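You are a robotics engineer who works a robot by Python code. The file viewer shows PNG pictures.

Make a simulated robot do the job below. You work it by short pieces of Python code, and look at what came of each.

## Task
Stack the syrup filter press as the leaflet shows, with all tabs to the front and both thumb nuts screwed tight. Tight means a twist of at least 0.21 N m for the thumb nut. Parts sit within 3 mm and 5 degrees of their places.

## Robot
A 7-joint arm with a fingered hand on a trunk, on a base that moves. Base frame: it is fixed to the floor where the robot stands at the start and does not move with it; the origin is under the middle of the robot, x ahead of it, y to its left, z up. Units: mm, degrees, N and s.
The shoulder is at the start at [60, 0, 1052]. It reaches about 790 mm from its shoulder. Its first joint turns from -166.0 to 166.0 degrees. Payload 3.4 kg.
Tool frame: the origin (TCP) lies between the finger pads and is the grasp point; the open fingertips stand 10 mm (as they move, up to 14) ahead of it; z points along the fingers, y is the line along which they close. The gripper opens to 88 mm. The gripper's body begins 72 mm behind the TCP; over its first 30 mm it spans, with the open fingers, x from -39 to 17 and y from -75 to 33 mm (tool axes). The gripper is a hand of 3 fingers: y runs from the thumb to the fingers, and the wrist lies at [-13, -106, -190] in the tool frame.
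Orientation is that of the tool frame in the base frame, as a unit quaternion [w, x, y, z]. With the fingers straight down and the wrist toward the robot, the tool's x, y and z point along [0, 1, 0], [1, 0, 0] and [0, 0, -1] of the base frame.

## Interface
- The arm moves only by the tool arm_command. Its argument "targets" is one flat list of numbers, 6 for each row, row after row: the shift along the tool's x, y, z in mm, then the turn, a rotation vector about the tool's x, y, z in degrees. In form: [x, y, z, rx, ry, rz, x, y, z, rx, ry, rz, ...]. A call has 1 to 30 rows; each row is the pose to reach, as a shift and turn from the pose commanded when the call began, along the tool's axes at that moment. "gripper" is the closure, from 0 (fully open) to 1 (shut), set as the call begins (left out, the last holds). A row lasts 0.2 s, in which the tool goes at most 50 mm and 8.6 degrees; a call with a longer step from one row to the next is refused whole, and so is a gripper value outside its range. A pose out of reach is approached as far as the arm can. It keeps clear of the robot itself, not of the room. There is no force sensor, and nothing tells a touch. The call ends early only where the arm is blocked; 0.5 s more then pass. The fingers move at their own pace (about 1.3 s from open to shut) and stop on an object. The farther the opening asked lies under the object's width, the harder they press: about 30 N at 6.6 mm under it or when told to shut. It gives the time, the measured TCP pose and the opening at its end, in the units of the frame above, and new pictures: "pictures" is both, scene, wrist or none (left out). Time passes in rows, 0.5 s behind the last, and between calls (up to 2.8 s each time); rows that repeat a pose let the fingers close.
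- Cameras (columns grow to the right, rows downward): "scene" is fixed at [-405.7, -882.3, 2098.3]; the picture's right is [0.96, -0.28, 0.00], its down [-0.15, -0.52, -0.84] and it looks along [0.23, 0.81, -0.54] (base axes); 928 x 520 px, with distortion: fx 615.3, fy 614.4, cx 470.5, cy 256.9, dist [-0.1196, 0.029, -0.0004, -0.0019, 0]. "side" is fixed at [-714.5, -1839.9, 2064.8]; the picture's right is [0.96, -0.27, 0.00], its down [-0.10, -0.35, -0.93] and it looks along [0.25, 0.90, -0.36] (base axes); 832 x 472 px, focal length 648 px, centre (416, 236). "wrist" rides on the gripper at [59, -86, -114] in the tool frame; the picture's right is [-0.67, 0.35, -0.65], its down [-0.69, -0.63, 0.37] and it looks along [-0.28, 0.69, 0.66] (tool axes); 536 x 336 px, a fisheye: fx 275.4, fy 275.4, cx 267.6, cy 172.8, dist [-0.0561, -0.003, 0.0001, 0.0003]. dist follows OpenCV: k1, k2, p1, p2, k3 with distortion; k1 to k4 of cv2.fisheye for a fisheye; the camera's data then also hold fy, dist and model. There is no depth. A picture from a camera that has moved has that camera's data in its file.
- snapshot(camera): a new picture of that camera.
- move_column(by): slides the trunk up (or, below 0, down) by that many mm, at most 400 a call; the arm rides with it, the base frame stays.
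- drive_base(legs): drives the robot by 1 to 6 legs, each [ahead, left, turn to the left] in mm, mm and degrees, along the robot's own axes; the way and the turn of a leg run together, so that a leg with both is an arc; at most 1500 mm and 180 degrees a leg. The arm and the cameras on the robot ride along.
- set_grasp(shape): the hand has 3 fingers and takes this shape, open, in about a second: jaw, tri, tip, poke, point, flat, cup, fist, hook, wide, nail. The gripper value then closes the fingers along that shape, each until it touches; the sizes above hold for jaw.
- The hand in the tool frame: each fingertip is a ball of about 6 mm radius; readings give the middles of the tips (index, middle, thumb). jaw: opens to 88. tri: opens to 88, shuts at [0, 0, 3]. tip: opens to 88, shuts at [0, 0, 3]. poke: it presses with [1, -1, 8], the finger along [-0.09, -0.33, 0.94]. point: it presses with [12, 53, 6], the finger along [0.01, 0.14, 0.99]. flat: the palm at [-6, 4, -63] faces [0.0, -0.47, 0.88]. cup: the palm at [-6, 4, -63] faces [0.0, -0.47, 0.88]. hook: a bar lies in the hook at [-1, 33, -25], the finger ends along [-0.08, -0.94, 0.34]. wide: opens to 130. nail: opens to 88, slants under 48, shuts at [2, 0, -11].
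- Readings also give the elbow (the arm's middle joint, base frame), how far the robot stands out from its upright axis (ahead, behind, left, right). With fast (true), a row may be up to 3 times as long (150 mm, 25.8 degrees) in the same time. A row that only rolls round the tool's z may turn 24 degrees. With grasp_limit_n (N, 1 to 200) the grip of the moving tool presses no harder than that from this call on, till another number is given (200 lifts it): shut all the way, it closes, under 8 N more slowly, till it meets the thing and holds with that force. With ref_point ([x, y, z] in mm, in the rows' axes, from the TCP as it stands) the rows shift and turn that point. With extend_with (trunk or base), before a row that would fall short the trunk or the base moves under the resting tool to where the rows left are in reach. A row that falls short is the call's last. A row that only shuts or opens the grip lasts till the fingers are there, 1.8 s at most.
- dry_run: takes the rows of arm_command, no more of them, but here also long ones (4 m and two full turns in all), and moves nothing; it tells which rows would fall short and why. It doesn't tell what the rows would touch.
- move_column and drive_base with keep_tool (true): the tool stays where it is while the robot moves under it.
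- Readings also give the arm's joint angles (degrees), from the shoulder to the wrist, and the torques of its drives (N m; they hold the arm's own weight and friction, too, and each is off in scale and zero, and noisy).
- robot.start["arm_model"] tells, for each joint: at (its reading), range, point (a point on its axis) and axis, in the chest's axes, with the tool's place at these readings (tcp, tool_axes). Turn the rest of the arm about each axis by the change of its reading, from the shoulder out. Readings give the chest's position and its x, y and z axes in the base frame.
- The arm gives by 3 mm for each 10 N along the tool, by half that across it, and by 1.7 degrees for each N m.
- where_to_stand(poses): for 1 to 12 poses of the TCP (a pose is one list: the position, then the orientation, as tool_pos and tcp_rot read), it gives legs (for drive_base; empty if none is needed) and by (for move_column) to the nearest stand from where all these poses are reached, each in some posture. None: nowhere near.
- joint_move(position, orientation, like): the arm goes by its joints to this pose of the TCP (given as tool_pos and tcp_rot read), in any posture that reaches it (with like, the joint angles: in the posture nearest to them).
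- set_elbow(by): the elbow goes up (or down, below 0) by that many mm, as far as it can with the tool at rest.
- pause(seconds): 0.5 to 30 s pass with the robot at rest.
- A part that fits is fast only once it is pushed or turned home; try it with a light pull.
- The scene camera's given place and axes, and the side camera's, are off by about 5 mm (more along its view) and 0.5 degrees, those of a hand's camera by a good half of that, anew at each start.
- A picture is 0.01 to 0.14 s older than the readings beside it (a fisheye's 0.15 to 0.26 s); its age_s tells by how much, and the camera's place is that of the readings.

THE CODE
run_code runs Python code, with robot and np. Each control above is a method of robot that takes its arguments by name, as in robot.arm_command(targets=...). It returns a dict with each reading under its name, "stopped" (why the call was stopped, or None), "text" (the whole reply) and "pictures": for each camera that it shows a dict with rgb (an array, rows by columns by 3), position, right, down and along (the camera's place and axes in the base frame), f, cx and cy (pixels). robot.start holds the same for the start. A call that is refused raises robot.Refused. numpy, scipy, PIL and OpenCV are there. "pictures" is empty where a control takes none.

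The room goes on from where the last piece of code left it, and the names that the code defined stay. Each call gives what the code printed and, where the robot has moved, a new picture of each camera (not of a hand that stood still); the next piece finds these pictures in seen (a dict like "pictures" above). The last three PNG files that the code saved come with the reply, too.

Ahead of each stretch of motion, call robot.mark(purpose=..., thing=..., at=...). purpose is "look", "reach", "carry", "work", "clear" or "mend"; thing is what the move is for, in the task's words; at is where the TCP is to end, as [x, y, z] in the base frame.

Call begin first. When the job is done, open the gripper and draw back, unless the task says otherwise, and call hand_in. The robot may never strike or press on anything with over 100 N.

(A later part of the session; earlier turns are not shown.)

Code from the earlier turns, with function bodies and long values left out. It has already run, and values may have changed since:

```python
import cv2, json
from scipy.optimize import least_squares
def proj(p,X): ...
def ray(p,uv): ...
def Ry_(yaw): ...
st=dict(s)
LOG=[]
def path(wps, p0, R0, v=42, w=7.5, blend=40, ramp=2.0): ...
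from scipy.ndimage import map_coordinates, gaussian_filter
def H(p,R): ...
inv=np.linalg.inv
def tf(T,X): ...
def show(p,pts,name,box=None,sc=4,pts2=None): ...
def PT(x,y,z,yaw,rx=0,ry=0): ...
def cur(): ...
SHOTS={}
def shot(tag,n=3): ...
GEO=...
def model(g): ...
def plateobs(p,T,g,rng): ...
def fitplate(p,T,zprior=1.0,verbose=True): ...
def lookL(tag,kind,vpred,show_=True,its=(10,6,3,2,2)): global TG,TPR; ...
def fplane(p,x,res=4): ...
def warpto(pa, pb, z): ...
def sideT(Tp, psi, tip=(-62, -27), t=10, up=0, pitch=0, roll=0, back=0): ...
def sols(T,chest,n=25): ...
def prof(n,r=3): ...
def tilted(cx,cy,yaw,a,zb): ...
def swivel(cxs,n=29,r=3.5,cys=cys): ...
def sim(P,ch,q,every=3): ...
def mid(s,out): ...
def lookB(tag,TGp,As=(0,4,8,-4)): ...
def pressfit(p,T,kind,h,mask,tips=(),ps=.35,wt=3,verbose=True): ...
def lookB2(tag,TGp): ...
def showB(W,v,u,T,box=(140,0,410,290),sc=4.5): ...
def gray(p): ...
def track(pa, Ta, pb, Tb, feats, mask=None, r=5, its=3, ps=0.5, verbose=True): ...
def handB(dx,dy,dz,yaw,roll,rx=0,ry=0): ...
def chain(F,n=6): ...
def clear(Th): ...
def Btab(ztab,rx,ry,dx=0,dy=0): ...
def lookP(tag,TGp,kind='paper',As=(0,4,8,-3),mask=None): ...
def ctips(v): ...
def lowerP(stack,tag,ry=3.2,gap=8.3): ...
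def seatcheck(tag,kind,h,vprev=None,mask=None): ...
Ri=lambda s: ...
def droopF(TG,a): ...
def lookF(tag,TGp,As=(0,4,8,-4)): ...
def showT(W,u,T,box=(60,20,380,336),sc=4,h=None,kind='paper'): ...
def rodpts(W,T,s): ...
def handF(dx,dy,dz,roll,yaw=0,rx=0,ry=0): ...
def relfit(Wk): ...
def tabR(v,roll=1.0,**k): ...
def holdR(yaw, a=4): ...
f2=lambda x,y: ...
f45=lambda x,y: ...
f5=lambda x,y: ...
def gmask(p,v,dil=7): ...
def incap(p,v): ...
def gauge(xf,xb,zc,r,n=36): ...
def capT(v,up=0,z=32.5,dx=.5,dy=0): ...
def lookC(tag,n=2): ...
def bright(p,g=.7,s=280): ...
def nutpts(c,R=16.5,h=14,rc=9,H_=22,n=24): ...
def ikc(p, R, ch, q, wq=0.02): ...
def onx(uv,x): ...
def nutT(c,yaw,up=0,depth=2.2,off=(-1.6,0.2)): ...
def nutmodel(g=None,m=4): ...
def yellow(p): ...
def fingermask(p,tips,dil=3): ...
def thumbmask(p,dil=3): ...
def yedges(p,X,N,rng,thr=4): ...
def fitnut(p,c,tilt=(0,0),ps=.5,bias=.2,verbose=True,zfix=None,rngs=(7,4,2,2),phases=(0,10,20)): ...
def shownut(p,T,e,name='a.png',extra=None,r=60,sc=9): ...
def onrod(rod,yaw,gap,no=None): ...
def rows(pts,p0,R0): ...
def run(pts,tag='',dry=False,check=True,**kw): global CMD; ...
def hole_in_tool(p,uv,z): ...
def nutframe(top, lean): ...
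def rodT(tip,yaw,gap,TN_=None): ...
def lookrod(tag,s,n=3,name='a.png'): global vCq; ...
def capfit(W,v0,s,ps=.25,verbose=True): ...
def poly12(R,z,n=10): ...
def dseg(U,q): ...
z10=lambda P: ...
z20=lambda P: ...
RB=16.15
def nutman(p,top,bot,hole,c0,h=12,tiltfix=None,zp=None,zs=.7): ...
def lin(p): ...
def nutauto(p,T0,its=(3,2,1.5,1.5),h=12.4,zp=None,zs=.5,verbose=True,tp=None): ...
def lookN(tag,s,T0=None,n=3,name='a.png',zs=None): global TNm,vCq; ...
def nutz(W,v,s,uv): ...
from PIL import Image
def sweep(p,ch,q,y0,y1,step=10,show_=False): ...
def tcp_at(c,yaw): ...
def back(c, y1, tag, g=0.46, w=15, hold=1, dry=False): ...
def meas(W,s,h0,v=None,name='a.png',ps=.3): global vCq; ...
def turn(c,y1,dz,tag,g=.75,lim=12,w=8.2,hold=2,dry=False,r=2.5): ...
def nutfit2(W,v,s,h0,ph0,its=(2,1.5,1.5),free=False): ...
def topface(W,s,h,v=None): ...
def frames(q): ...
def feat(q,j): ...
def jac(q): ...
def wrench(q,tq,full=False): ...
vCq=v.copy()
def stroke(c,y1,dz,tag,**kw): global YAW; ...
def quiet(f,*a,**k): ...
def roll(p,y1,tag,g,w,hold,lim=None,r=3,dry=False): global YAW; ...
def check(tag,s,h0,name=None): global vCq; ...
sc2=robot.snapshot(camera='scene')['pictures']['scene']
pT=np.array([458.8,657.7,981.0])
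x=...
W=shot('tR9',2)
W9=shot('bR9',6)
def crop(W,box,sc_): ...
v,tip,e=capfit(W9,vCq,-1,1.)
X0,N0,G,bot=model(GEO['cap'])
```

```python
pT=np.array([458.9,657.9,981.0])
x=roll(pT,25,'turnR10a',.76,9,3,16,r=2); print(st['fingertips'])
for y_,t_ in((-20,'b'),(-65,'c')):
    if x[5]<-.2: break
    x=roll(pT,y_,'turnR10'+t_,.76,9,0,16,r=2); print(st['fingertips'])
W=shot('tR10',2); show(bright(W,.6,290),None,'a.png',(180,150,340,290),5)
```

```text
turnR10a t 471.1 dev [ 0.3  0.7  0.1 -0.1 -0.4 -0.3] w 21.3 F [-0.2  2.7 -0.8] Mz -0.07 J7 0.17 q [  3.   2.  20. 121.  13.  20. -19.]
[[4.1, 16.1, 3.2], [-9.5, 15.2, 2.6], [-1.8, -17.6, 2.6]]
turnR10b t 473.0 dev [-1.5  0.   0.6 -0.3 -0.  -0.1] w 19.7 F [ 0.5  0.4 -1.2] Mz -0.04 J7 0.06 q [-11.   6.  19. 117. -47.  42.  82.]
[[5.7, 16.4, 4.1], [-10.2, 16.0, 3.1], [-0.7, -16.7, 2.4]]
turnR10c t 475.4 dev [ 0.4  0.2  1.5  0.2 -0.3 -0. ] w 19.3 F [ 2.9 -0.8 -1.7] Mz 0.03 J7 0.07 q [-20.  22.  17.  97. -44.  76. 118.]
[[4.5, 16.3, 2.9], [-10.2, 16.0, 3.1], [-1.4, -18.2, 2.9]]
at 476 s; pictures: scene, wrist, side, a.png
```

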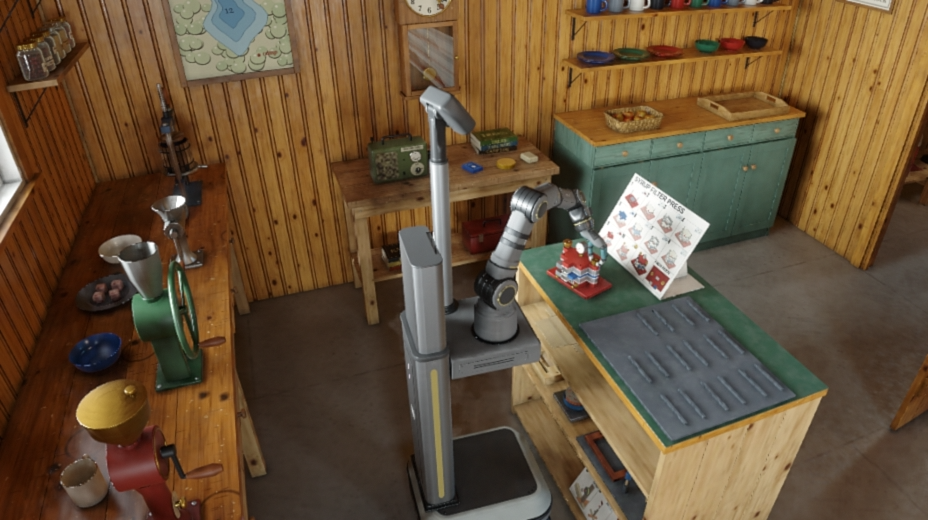

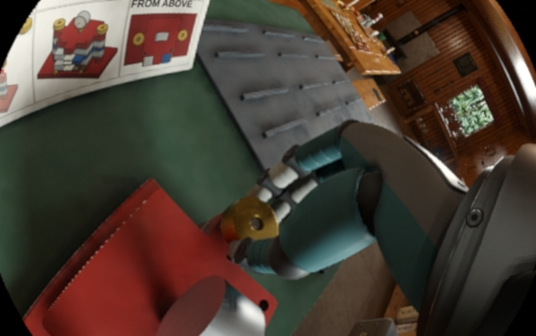

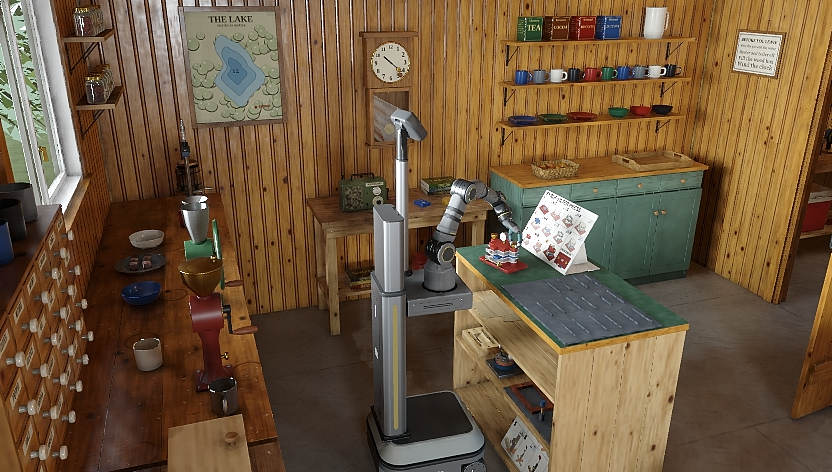

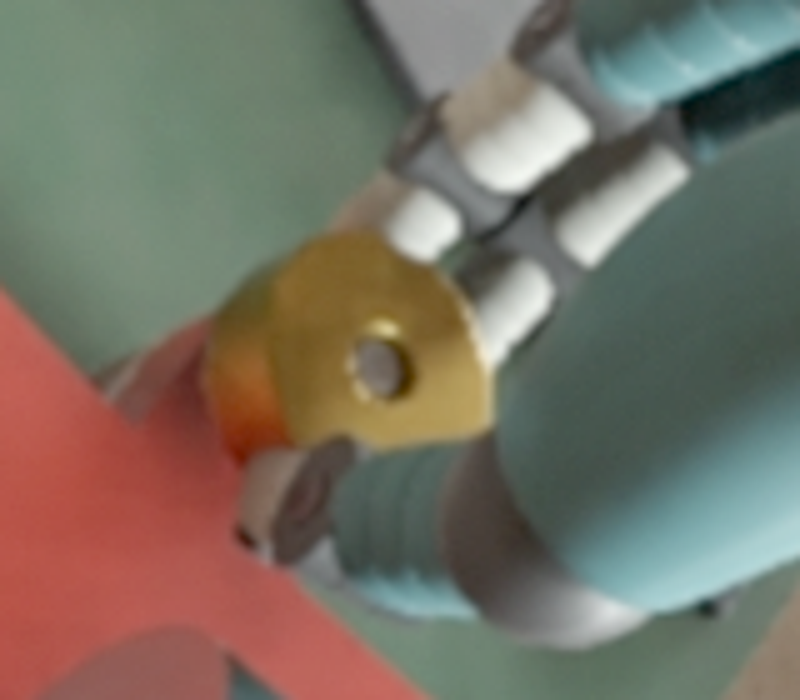

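```python
W=shot('tR10',8); v,tip,e=capfit(W,vCq,-1,.3)
def rect(W,c,half=22,res=.06):
    Y,X=np.meshgrid(np.arange(half,-half,-res),np.arange(half,-half,-res)); P=np.array(c)+np.stack([X,Y,0*X],-1)
    uv=proj(W,P.reshape(-1,3)).reshape(*X.shape,2).astype(np.float32); return cv2.remap(bright(W,.6,300)['rgb'],uv[...,0],uv[...,1],cv2.INTER_CUBIC)
def rectn(W,uv,z,phs=(),half=22,res=.06):
    d=ray(W,np.array(uv))[0]; c=W['position']+d*(z-W['position'][2])/d[2]; im=rect(W,c,half,res).copy()
    for ph,col in zip(phs,((255,0,255),(0,255,0),(0,255,255))):
        P=tf(PT(0,0,0,ph),poly12(RB,0))
        for p in P: 
            for k in(1.08,1.14): cv2.circle(im,(int((half-k*p[1])/res),int((half-k*p[0])/res)),3,col,-1)
    return im
h,top,v=meas(W,-1,18,v,'b.png')
Image.fromarray(np.concatenate([rectn(SHOTS['bR9'],(260.03,219.6),984.2,(26.8,)),rectn(W,(256.2,223.0),982.5,(26.8,15.8))],1)).save('a.png')
```

```text
cap [434.76 722.55 965.19  20.04   0.03  -0.05   0.94] n 29 mad 0.05 tip [458.08 658.61 980.46]
nut top over cap 17.24 collar gap -0.76 miss 0.47
uv [255.77 222.31] phase 29.1 top [458.07 658.61 982.4 ] in tool [-0.45 -0.99 -1.4 ]
at 479 s; pictures: b.png, a.png
```

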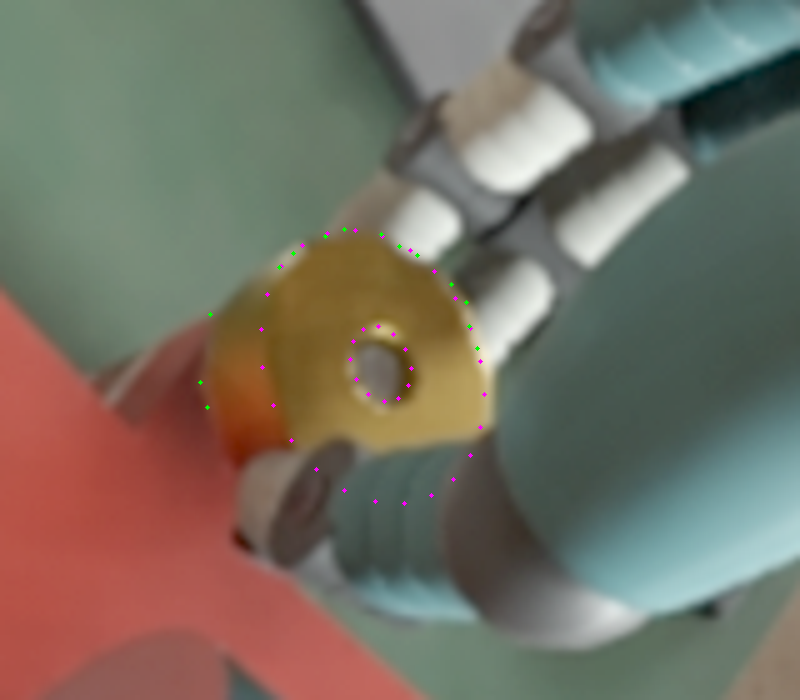

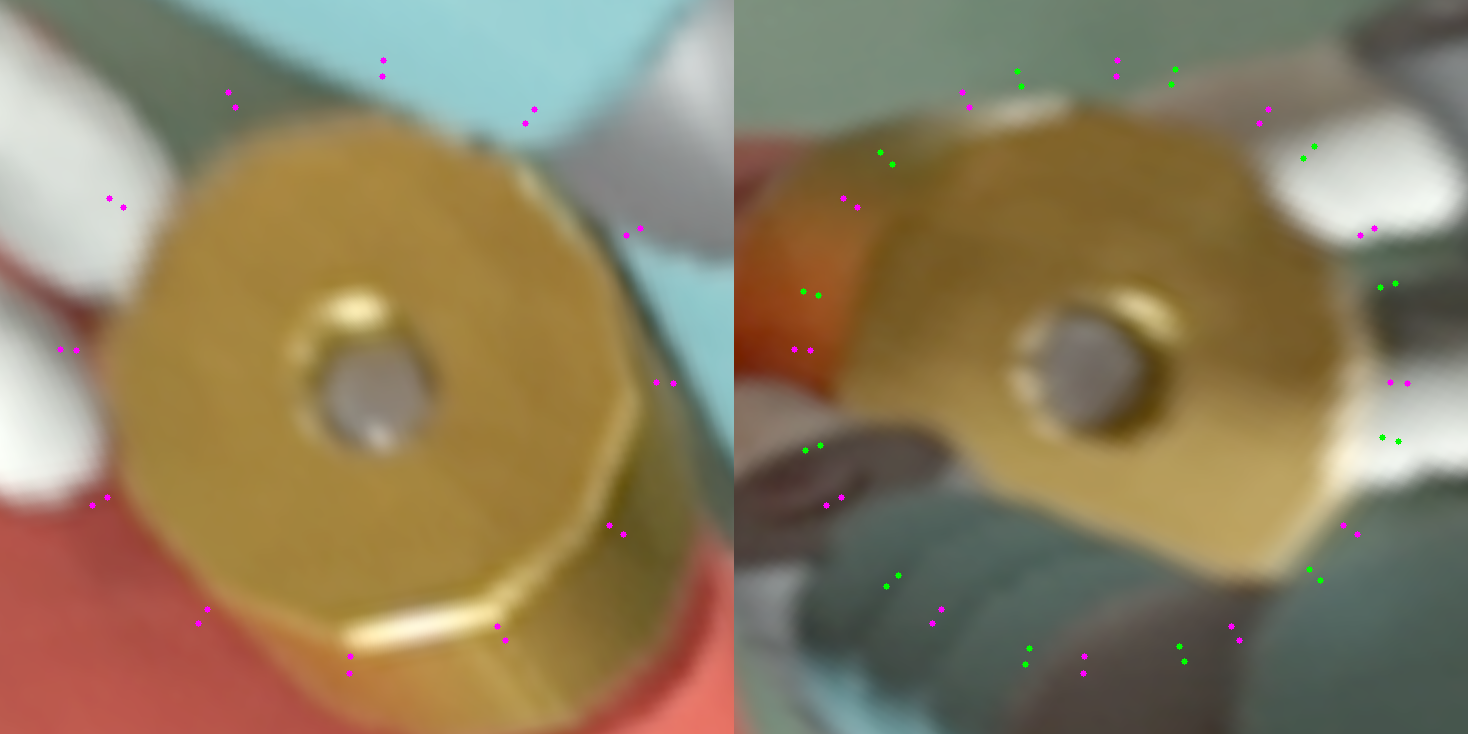

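```python
pT[2]=981.0
roll(pT,70,'backR10',.46,16,2)
hN,top=check('bR10',-1,18.5,'b.png')
Image.fromarray(np.concatenate([crop(SHOTS[t],(90,150,290,295),4.5) for t in('bR9','bR10')],1)).save('a.png')
```

```text
backR10 t 485.7 dev [ 2.  -0.1 -0.9 -0.  -0.2 -0.4] w 46.6 F [ 0.3 -0.3  0.1] Mz 0.04 J7 -0.02 q [ 17.  15.  26. 108.  37.  47. -85.]
    nut top over cap 19.78 collar gap 1.78 miss 0.96 | uv [257.7  219.77] phase 2.3 top [458.24 656.81 985.23] in tool [ 0.24 -1.25 -4.23] |  cap [434.4 720.9 966.6  20.3   1.    0.1] 141
at 486 s; pictures: scene, wrist, side, b.png, a.png
```

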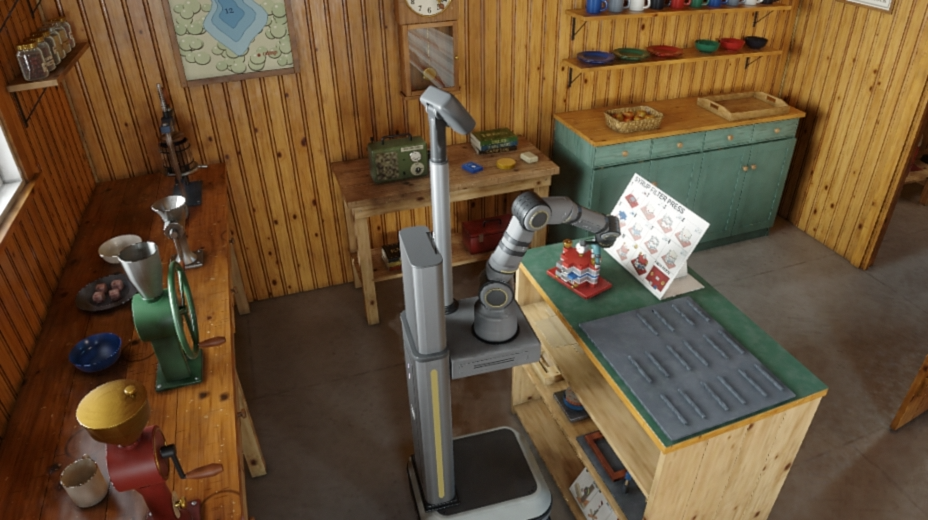

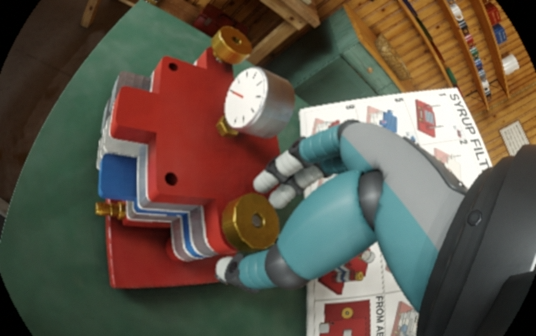

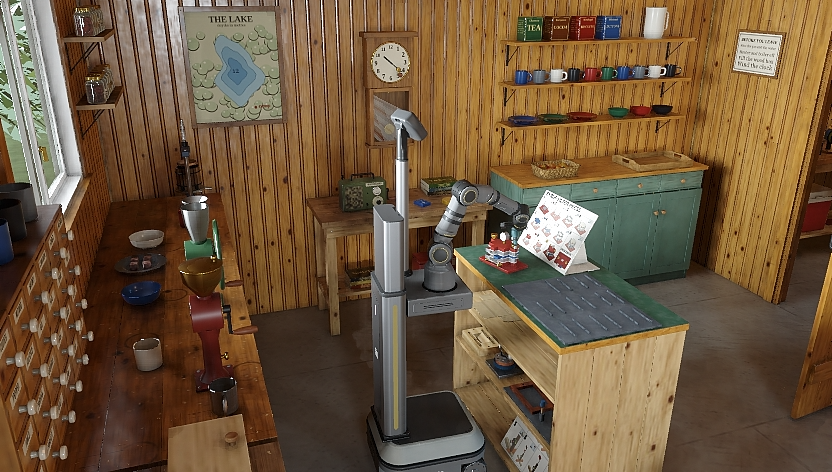

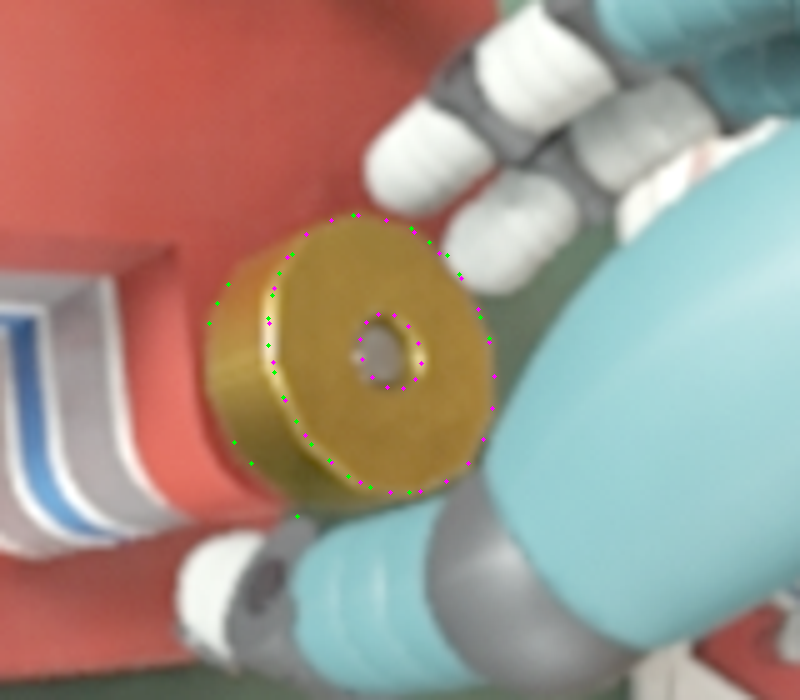

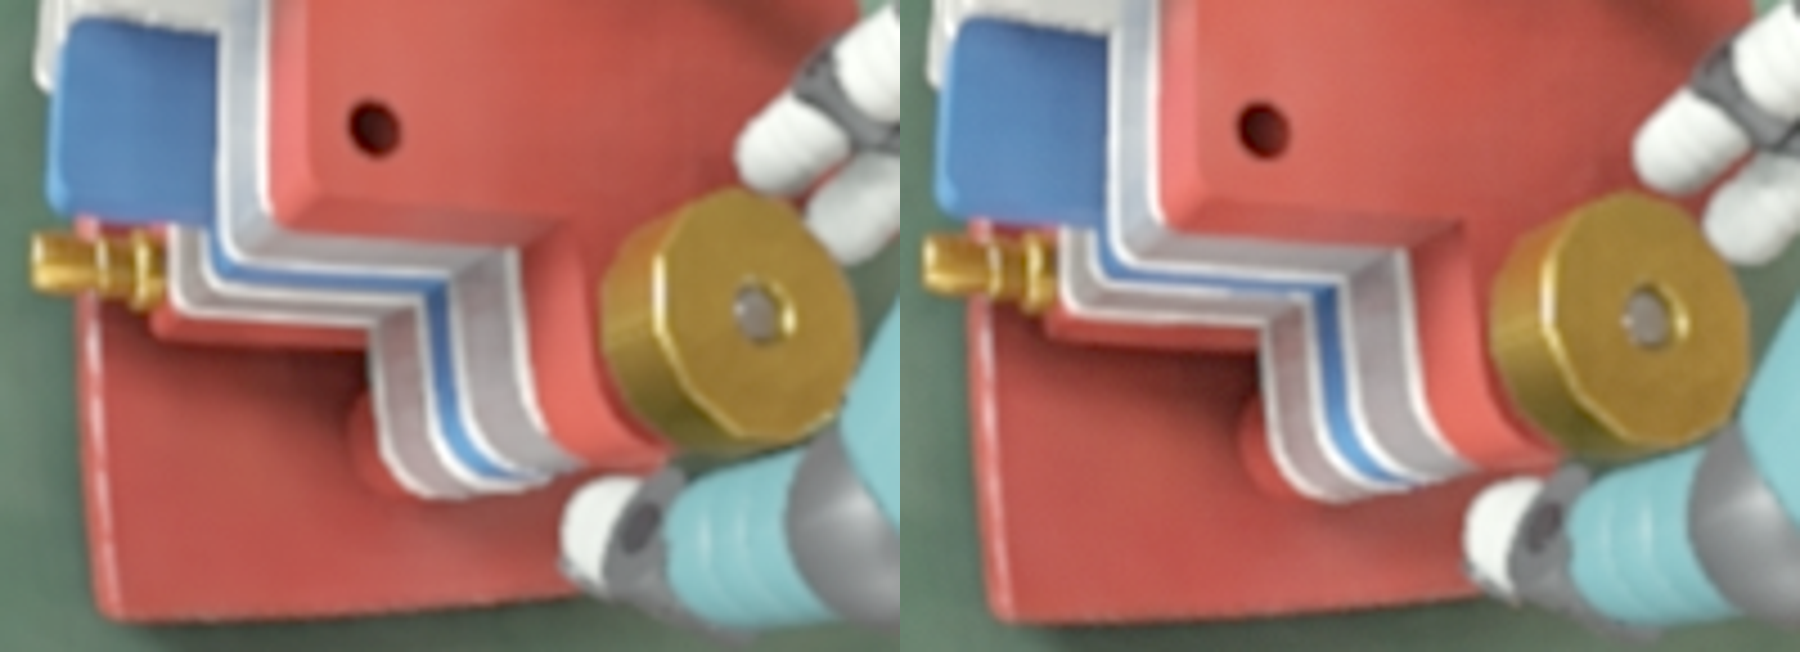

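```python
pLT=np.array([411.6,785.4,987.0])
robot.mark(purpose='reach',thing='thumb nut',at=[float(x) for x in pLT])
p0_=cur()[0]
wps=[(p0_+[1,-2,38],Ry_(70)),(p0_+[-4,10,68],Ry_(85)),(pLT+[3,-8,62],Ry_(140)),(pLT+[0,0,30],Ry_(158)),(pLT,Ry_(158))]
pts=path(wps,*cur(),v=36,w=8,blend=20)
print(len(pts)); 
# clearance of the finger tips to the gauge
Tc=PT(*vCq)
def gdist(X):
    L=tf(inv(Tc),X); rad=np.maximum(np.hypot(L[:,1],L[:,2]-34)-20,0); ax=np.maximum(abs(L[:,0])-11.5,0); return np.hypot(rad,ax)
hp=np.array([[5,30,3],[-9,30,3],[0,-30,2],[5,38,-10],[-9,38,-10],[0,-35,-10],[5,44,-22],[-9,44,-22],[0,-37,-22]],float)
print([round(float((gdist(tf(H(p,R),hp))-7).min())) for p,R in pts])
run(pts,'toL',dry=True);
```

```text
15
[12, 18, 20, 23, 19, 19, 25, 23, 19, 22, 28, 26, 25, 23, 23]
DRY 15 every row is in reach
fingertips at the last pose, as now bent (base frame): [[383.0, 792.0, 984.0], [389.0, 805.0, 984.0], [442.0, 775.0, 984.0]]
at 486 s; pictures: scene, wrist, side
```

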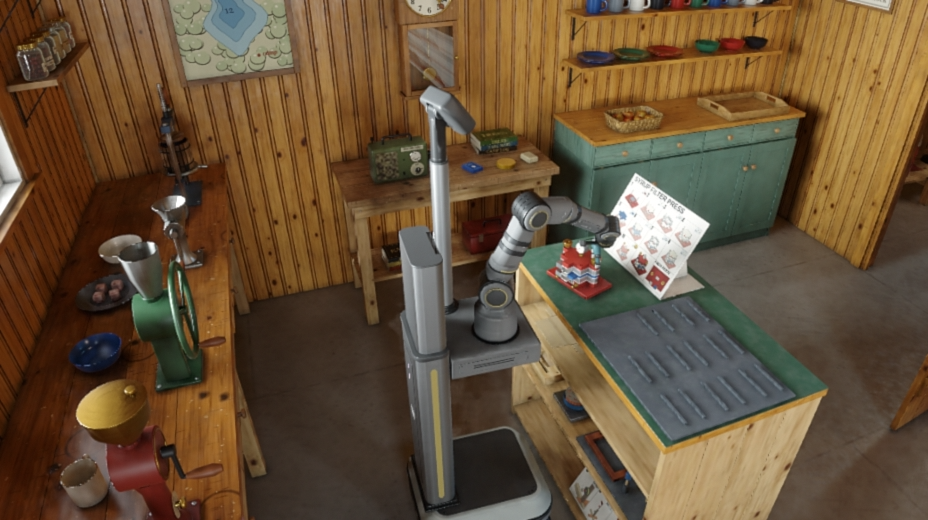

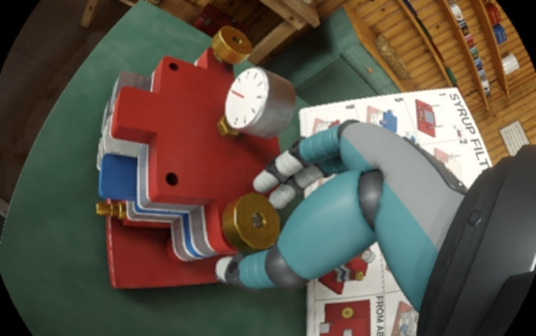

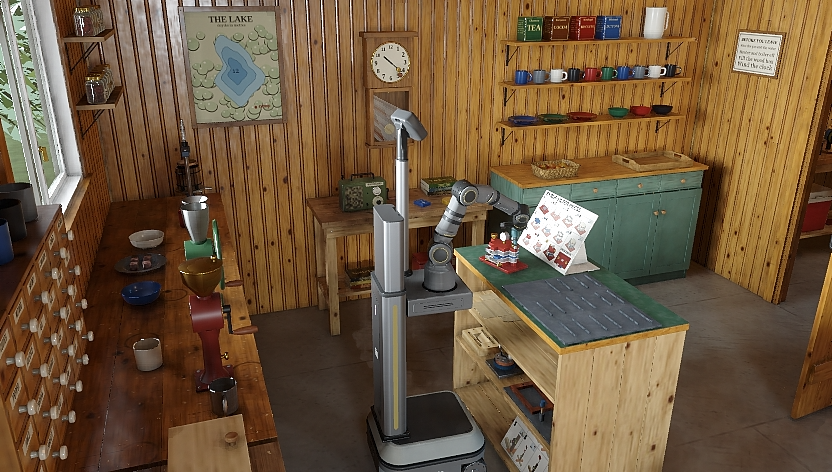

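```python
run(pts,'toL'); YAW=158
W=shot('bL0',3); v,tip,e=capfit(W,vCq,1,.3); h,top,v=meas(W,1,23,v,'b.png')
show(bright(W,.6,290),proj(W,tf(PT(*v),X0)),'c.png',(100,100,400,336),4,e)
```

```text
toL | t 492.4 cmd [411.6 785.4 987. ] [158.   0.   0.] dev [ 0.4 -0.3 -0.5 -0.2 -0.1 -0. ] w 46.6 q [-9.3, 49.1, 36.6, 59.0, 5.2, 97.2, -118.4] tq [-0.26, -9.41, 3.09, -4.62, 0.4, 0.17, 0.02] 
cap [436.65 721.31 966.16  20.29   0.36   0.31   0.86] n 99 mad 0.11 tip [413.17 785.08 981.88]
nut top over cap 24.09 collar gap 6.09 miss 0.11
uv [258.12 223.02] phase 8.7 top [413.23 785.04 990.67] in tool [-0.28 -1.65 -3.67]
at 493 s; pictures: scene, wrist, side, b.png, c.png
```

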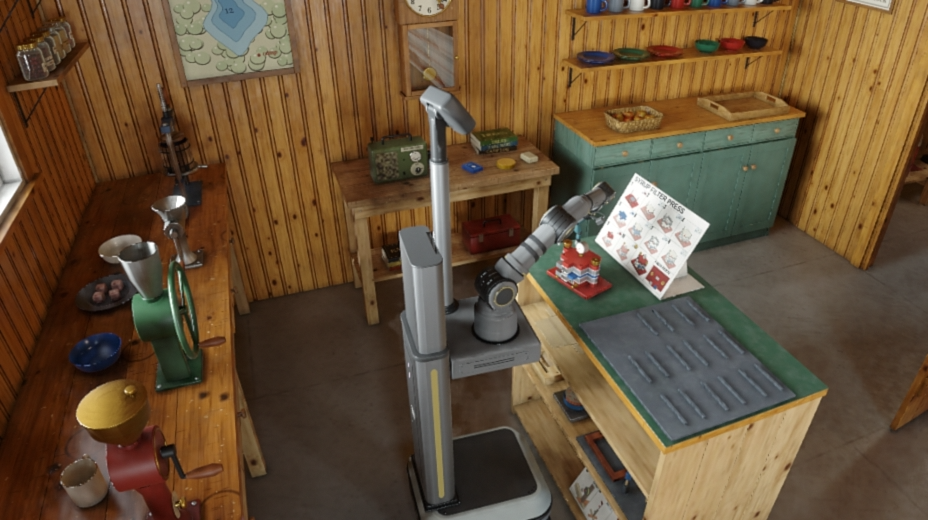

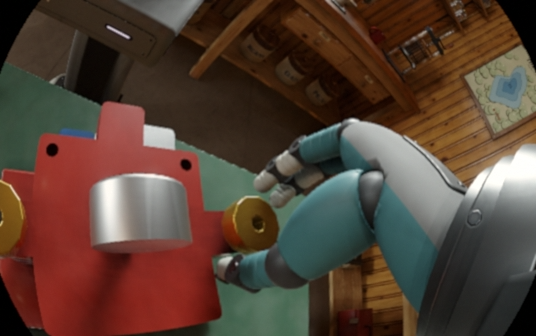

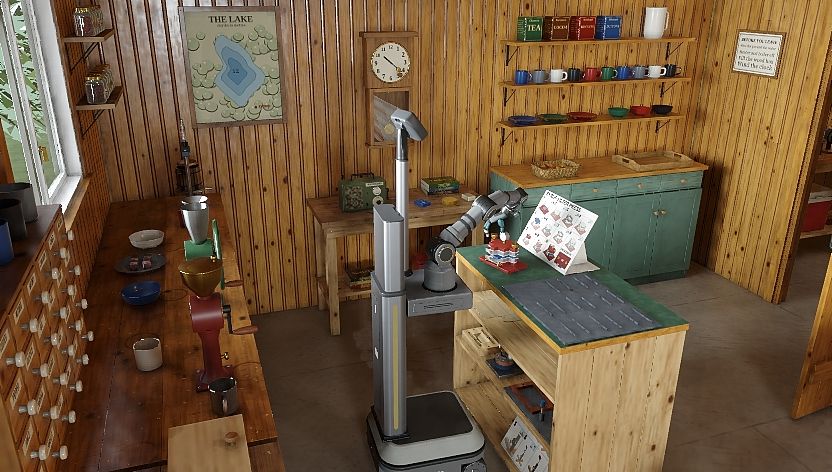

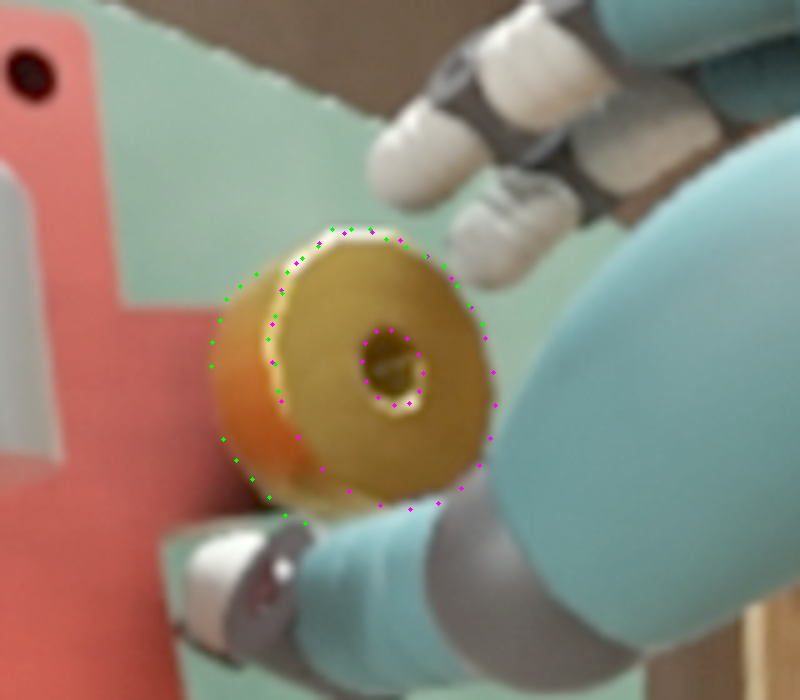

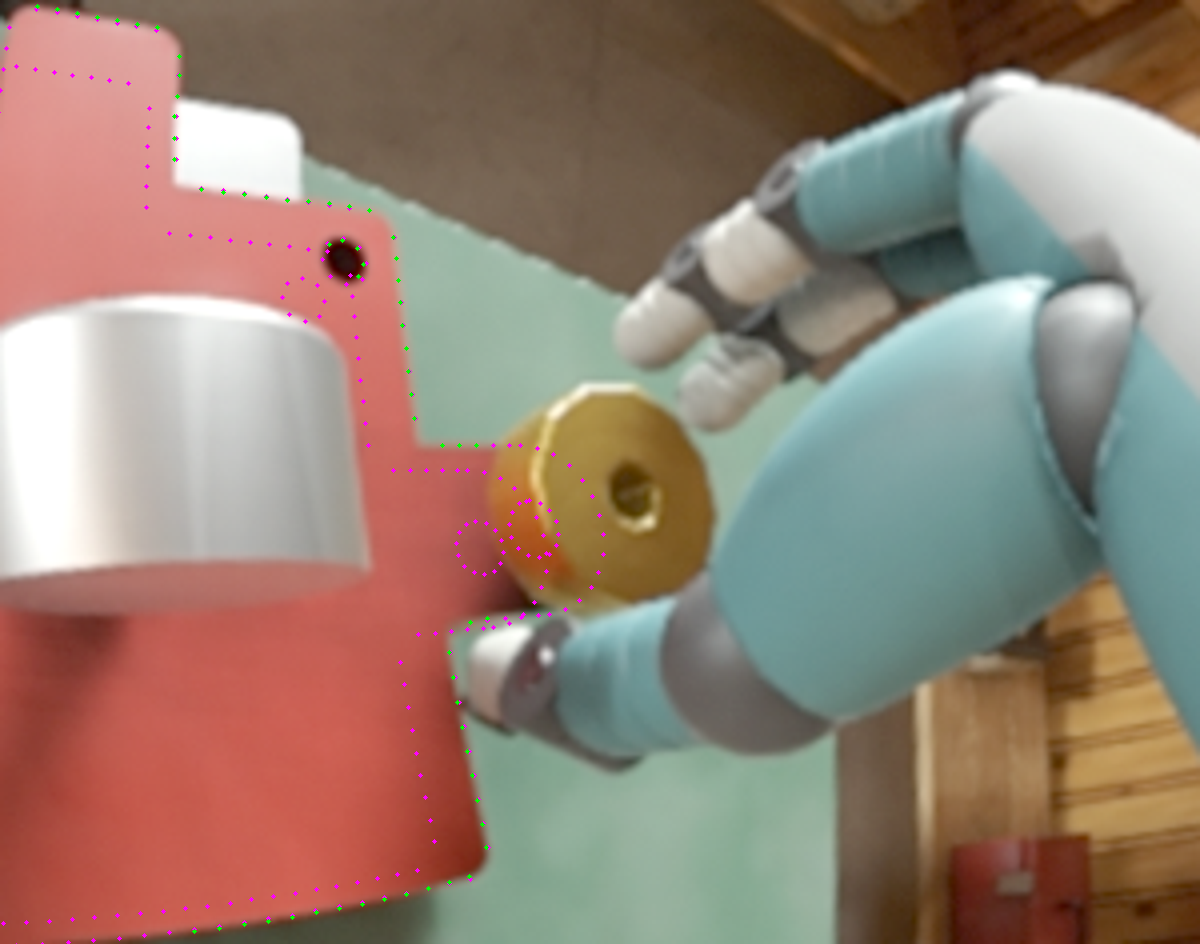

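```python
Tc=PT(*vCq); pT=np.array([413.0,785.2,987.4])
for y_ in(-20,-27,-33): print(y_,round(float((gdist(tf(H(pT-[0,0,6],Ry_(y_)),hp))-7).min()),1))
robot.mark(purpose='work',thing='thumb nut',at=[float(x) for x in pT])
roll(pT,-27,'turnL1',.75,11,3,12)
pT[2]-=.7
d=robot.dry_run(targets=rows([(pT,Ry_(-27+(178+27)*u)) for u in prof(15,3)],*cur())); print(d['text'][:300])
```

```text
-20 15.6
-27 10.1
-33 5.4
turnL1 t 497.7 dev [ 0.2  0.9  1.4  0.1 -0.6 -0.1] w 23.5 F [3.  2.1 1.4] Mz -0.07 J7 0.2 q [-42.  17.  10. 101. -46.  62. 101.]
every row is in reach
fingertips at the last pose, as now bent (base frame): [[396.0, 781.0, 983.0], [397.0, 795.0, 984.0], [433.0, 786.0, 984.0]]
at 498 s; pictures: scene, wrist, side
```

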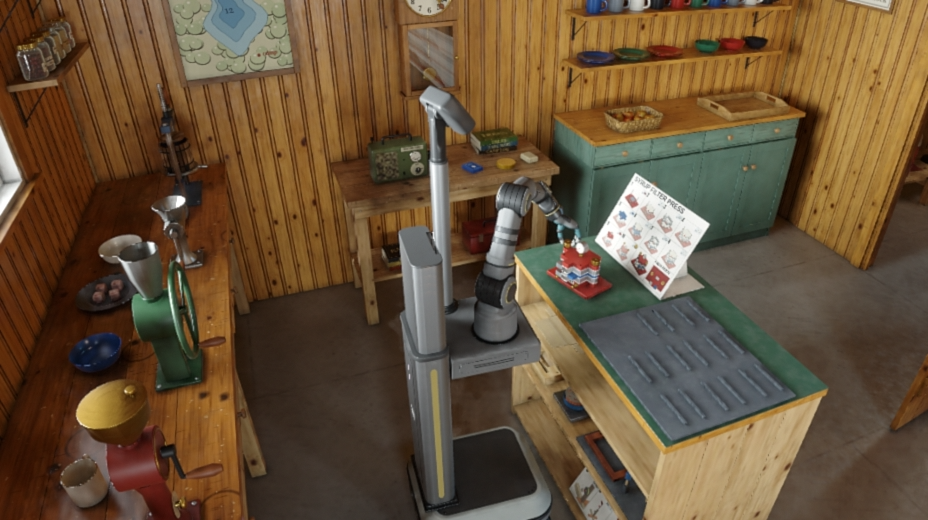

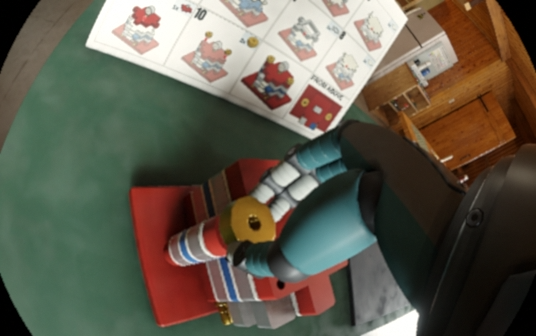

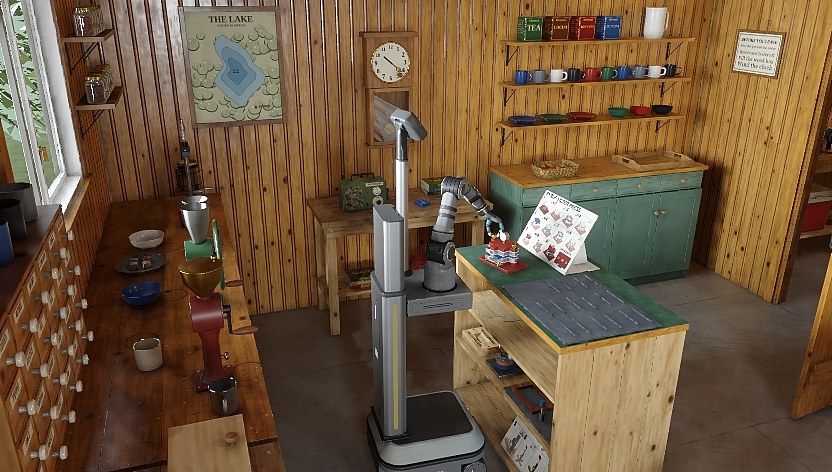

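```python
pT=np.array([412.6,784.9,986.6]); hN=24.1
roll(pT,173,'backL1',.46,16,1); hN,top=check('bL1',1,hN-.65,'b.png')
for i in(2,3,4):
    pT[2]=top[2]-3.3 if abs(top[2]-3.3-pT[2])<2 else pT[2]
    roll(pT,-27,f'turnL{i}',.75,11,3,12)
    pT[2]-=.7
    roll(pT,173,f'backL{i}',.46,16,1)
    hN,top=check(f'bL{i}',1,hN-.7,'b.png')
    if hN>24.1-.35*i: break
```

```text
backL1 t 505.5 dev [ 0.9 -2.   1.4  0.2 -0.3 -0.2] w 46.5 F [-0.6 -0.  -0.3] Mz 0.05 J7 0.02 q [ -14.   54.   37.   50.   -1.  107. -129.]
    nut top over cap 23.1 collar gap 5.1 miss 1.0 | uv [260.07 224.14] phase 13.4 top [412.74 786.41 989.14] in tool [-1.51  0.04 -2.54] |  cap [436.2 722.6 965.9  20.2   0.1  -0.1] 129
turnL2 t 513.4 dev [ 1.2 -1.9  0.4  0.1 -0.1 -0.5] w 18.1 F [-3.3 -3.6 -1.7] Mz 0.08 J7 -0.2 q [-42.  17.  10. 101. -46.  62. 101.]
backL2 t 518.3 dev [ 2.8  0.6 -0.6  0.1 -0.1 -0.3] w 47.5 F [-0.5  0.2  0.2] Mz -0.05 J7 0.08 q [ -13.   56.   40.   49.   -4.  107. -128.]
    nut top over cap 22.47 collar gap 4.47 miss 1.0 | uv [259.13 216.74] phase 0.4 top [410.77 782.88 989.95] in tool [ 2.22  1.57 -4.8 ] |  cap [434.9 719.3 967.3  20.7   0.1  -0.2] 102
turnL3 t 525.5 dev [ 2.2  0.2  1.6  0.  -0.3 -0.5] w 16.9 F [-4.5 -0.5 -2.2] Mz -0.04 J7 -0.07 q [-40.  17.  13. 101. -47.  62. 102.]
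backL3 t 530.5 dev [ 1.7  1.4 -0.4  0.2 -0.  -0.1] w 48.4 F [-0.4  0.2 -0.4] Mz 0.09 J7 -0.03 q [ -13.   56.   42.   49.   -5.  108. -127.]
    nut top over cap 21.42 collar gap 3.42 miss 0.92 | uv [252.77 214.52] phase 24.3 top [410.55 780.05 988.47] in tool [ 5.06  1.44 -2.52] |  cap [435.1 716.8 966.4  21.2   0.5   0.1] 102
turnL4 t 538.3 dev [ 1.8  0.9  0.7 -0.1 -0.1 -0.2] w 20.7 F [-0.5 -0.4 -2.7] Mz 0.02 J7 -0.02 q [-39.  18.  13. 101. -46.  62. 101.]
backL4 t 542.8 dev [ 0.9 -0.4 -0.3 -0.  -0.2 -0.2] w 46.8 F [-0.4 -0.  -0.6] Mz 0.05 J7 0.01 q [ -12.   56.   44.   50.   -6.  108. -126.]
    nut top over cap 21.62 collar gap 3.62 miss 0.53 | uv [253.24 214.5 ] phase 6.7 top [411.11 780.22 987.72] in tool [ 4.82  0.91 -3.25] |  cap [435.8 717.  965.6  21.3   0.5   0. ] 103
at 543 s; pictures: scene, wrist, side, b.png
```

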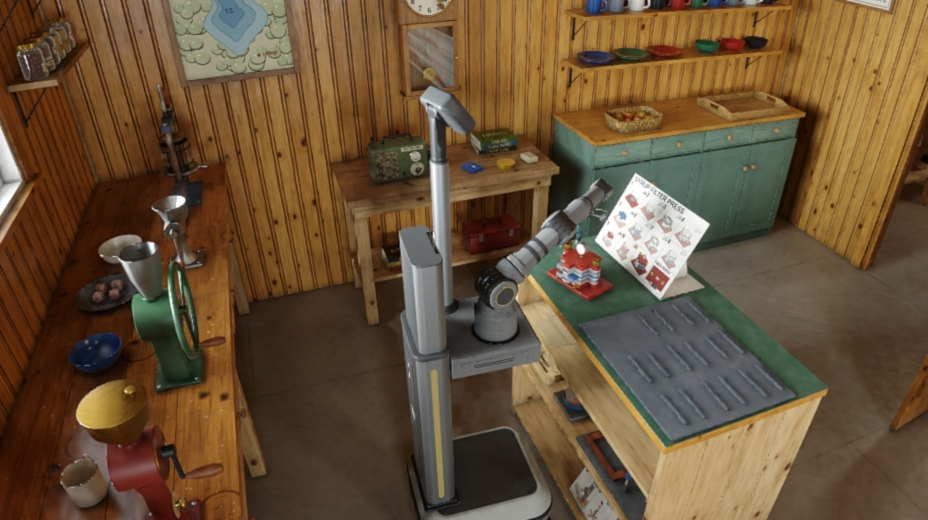

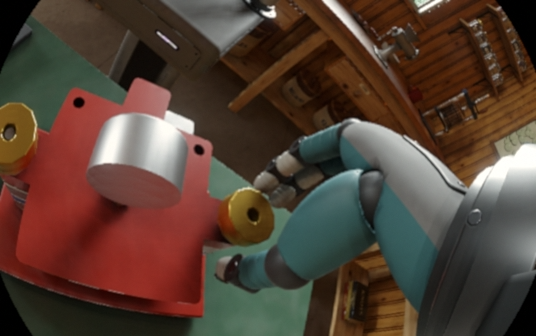

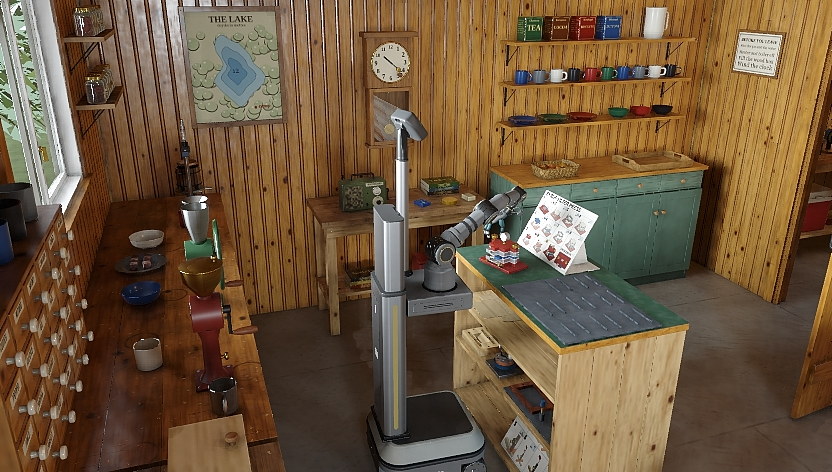

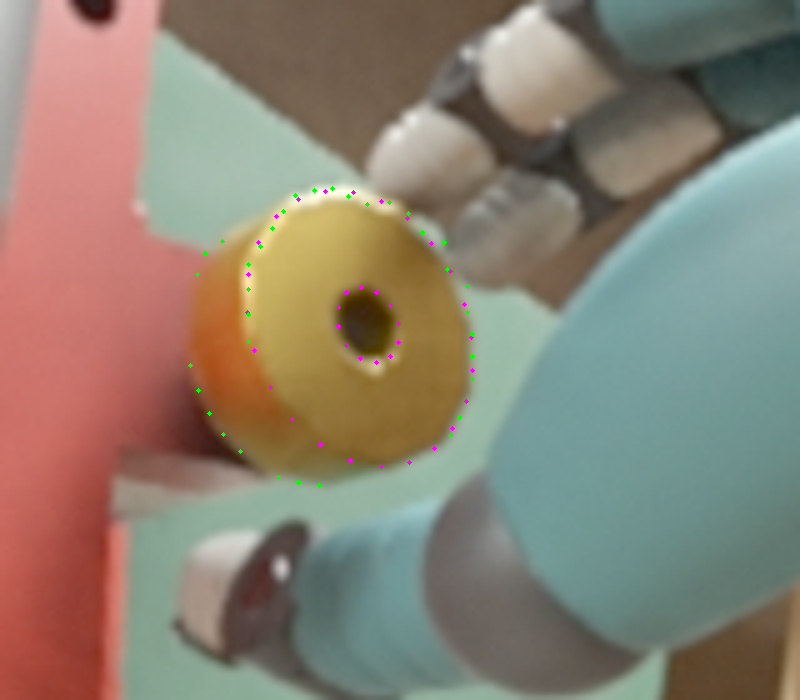

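```python
def sshot(cam='scene',n=4):
    ps=[robot.snapshot(camera=cam)['pictures'][cam] for i in range(n)]; p=dict(ps[-1]); p['rgb']=np.mean([q['rgb'] for q in ps],0).astype(np.uint8); return p
sc3=sshot()
a=np.concatenate([np.array(Image.fromarray(x['rgb']).crop((540,225,630,310)).resize((720,680),Image.BICUBIC)) for x in(sc2,sc3)],1); a[::40]//=2; a[:,::40]//=2; Image.fromarray(a).save('a.png')
def shift(a,b,box):
    A=cv2.cvtColor(a['rgb'],cv2.COLOR_RGB2GRAY).astype(np.float32); B=cv2.cvtColor(b['rgb'],cv2.COLOR_RGB2GRAY).astype(np.float32)
    A=a['rgb'][...,0].astype(np.float32)/(a['rgb'].sum(2)+10); B=b['rgb'][...,0].astype(np.float32)/(b['rgb'].sum(2)+10)
    Y,X=np.mgrid[box[1]:box[3],box[0]:box[2]]
    def f(u):
        b_=map_coordinates(B,[Y+u[1],X+u[0]],order=3).ravel(); a_=A[Y,X].ravel(); return (b_-b_.mean())/b_.std()-(a_-a_.mean())/a_.std()
    return least_squares(f,[0,0],diff_step=None,x_scale=1,loss='soft_l1',f_scale=.3).x.round(2)
for nm,box in(('front-right corner',(578,290,596,303)),('right corner',(603,278,616,292)),('left corner',(543,264,554,277)),('table corner',(655,435,675,452))): print(nm,shift(sc2,sc3,box))
for l in LOG[-12:]: print(l[0],l[1]['robot x, y, heading'],l[1]['chest position'],l[1]['tool_pos'],l[1]['fingertips'])
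```

```text
front-right corner [1.09 0.8 ]
right corner [0.82 0.65]
left corner [0.33 0.98]
table corner [-0.01  0.01]
turnR10b [1.6, 512.3, -0.2] [-0.9, 514.0, 1053.5] [457.4, 657.9, 981.6] [[5.7, 16.4, 4.1], [-10.2, 16.0, 3.1], [-0.7, -16.7, 2.4]]
turnR10c [1.6, 512.4, -0.2] [-1.0, 514.2, 1053.5] [459.3, 658.1, 982.5] [[4.5, 16.3, 2.9], [-10.2, 16.0, 3.1], [-1.4, -18.2, 2.9]]
backR10 [1.6, 512.3, -0.2] [-0.8, 513.8, 1053.8] [460.9, 657.8, 980.1] [[4.5, 30.4, 3.0], [-9.6, 28.9, 2.7], [-1.4, -31.1, 3.0]]
toL [1.6, 512.3, -0.2] [-0.5, 514.1, 1053.8] [412.0, 785.1, 986.5] [[4.5, 30.4, 3.0], [-9.6, 28.9, 2.7], [-1.4, -31.1, 3.0]]
turnL1 [1.6, 512.3, -0.2] [-3.0, 512.8, 1055.0] [413.2, 786.1, 988.8] [[5.2, 18.2, 3.3], [-8.1, 16.5, 3.5], [-1.6, -19.3, 2.7]]
backL1 [1.6, 512.3, -0.2] [-0.4, 514.9, 1054.3] [413.5, 782.9, 988.0] [[4.6, 30.4, 3.0], [-10.6, 29.5, 2.8], [-0.3, -30.5, 2.8]]
turnL2 [1.6, 512.3, -0.2] [-0.8, 515.1, 1054.3] [413.8, 783.0, 986.2] [[5.2, 15.1, 3.9], [-9.5, 14.3, 3.9], [0.6, -17.9, 3.6]]
backL2 [1.6, 512.3, -0.2] [-0.4, 514.9, 1054.5] [415.4, 785.5, 984.5] [[5.4, 29.7, 2.5], [-8.7, 28.2, 3.8], [0.1, -29.7, 2.9]]
turnL3 [1.6, 512.3, -0.2] [-0.7, 514.9, 1054.5] [414.8, 785.1, 988.2] [[5.4, 15.8, 3.6], [-8.7, 14.7, 4.3], [0.3, -17.8, 2.6]]
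backL3 [1.6, 512.3, -0.2] [-0.4, 514.9, 1054.5] [414.3, 786.3, 985.5] [[5.3, 30.0, 3.0], [-9.8, 30.7, 3.1], [-0.3, -31.5, 2.4]]
turnL4 [1.6, 512.3, -0.2] [-0.8, 514.9, 1054.5] [414.4, 785.8, 985.9] [[4.8, 14.9, 3.4], [-9.1, 15.4, 3.1], [-0.7, -18.3, 1.7]]
backL4 [1.6, 512.3, -0.2] [-0.4, 515.0, 1054.1] [413.5, 784.5, 984.2] [[4.8, 30.2, 3.7], [-8.9, 30.1, 4.1], [0.8, -31.1, 2.9]]
at 546 s; pictures: a.png
```

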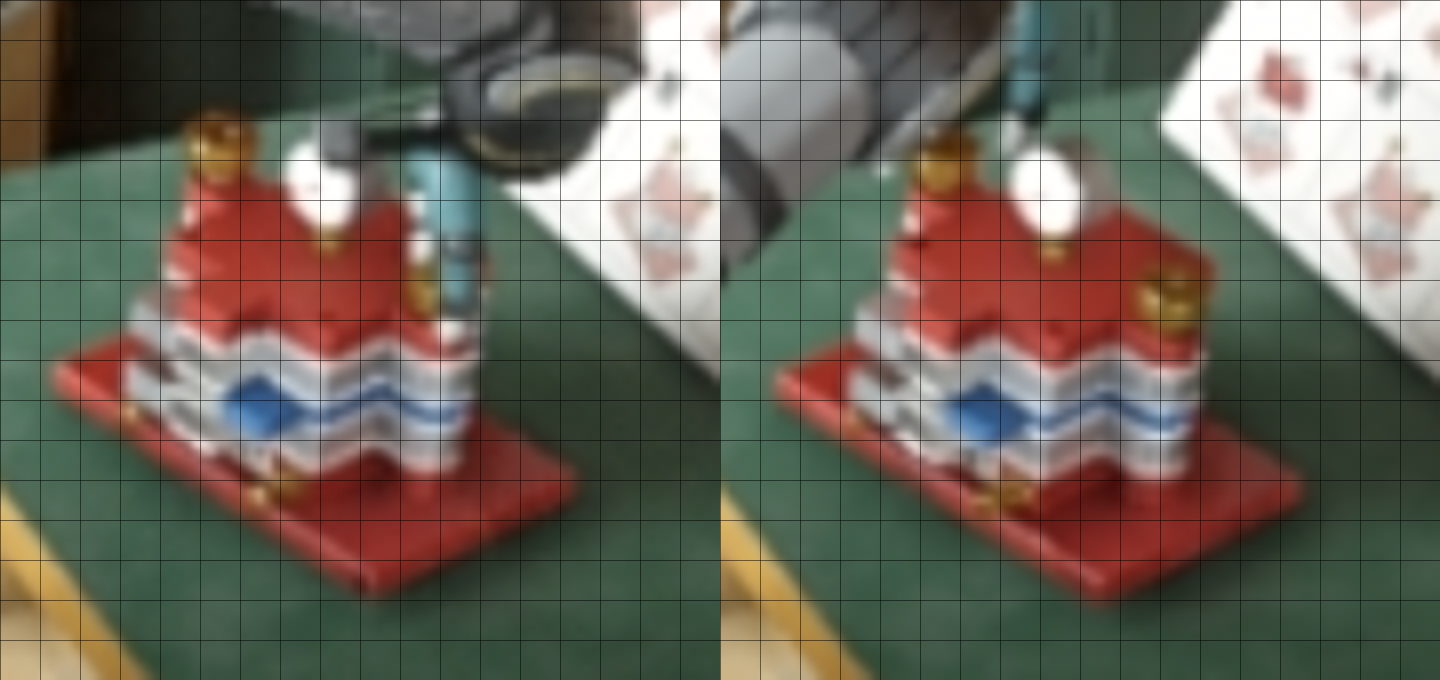

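```python
def recentre(top,depth=3.0,thr=1.6):
    global pT
    new=np.array([top[0],top[1],top[2]-depth]); d=np.linalg.norm(new[:2]-pT[:2])
    if d>2.5: quiet(run,[(new,Ry_(YAW))],'centre')
    elif d<thr: new[:2]=(new[:2]+pT[:2])/2
    pT=new
recentre(top)
for i in(5,6):
    roll(pT,-27,f'turnL{i}',.74,9.5,3,11)
    pT[2]-=.7
    roll(pT,165,f'backL{i}',.46,15,1)
    hN,top=check(f'bL{i}',1,hN-.7,'b.png')
    if i==5: recentre(top)
```

```text
turnL5 t 556.4 dev [ 0.7  1.2 -0.9  0.2 -0.3 -0.2] w 19.7 F [-2.2 -3.  -2.1] Mz 0.05 J7 -0.14 q [-35.  17.  18. 103. -48.  62. 102.]
backL5 t 561.2 dev [ 1.   0.1 -0.3  0.1 -0.1 -0.4] w 46.8 F [-0.1  0.3  0.4] Mz -0.04 J7 0.05 q [  -7.   53.   46.   57.   -4.  101. -120.]
    nut top over cap 20.12 collar gap 2.12 miss 0.36 | uv [257.57 220.44] phase 21.5 top [411.04 779.52 987.22] in tool [ 0.7  -0.11 -3.21] |  cap [436.3 716.4 966.9  21.8   0.2   0.2] 129
turnL6 t 570.0 dev [ 0.9  0.9 -0.7 -0.2 -0.1 -0.3] w 21.6 F [-0.8 -1.4 -1.4] Mz 0.01 J7 -0.04 q [-34.  17.  19. 102. -48.  63. 103.]
backL6 t 574.9 dev [ 1.6  1.  -0.  -0.1 -0.2  0. ] w 46.8 F [-0.2 -0.1 -0.2] Mz 0.04 J7 0.01 q [  -6.   54.   48.   56.   -6.  101. -120.]
    nut top over cap 19.84 collar gap 1.84 miss 0.17 | uv [254.1  217.32] phase 24.3 top [410.33 777.32 986.08] in tool [ 2.66  0.06 -2.56] |  cap [435.8 714.2 966.4  22.3  -0.1   1.1] 123
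at 575 s; pictures: scene, wrist, side, b.png
```

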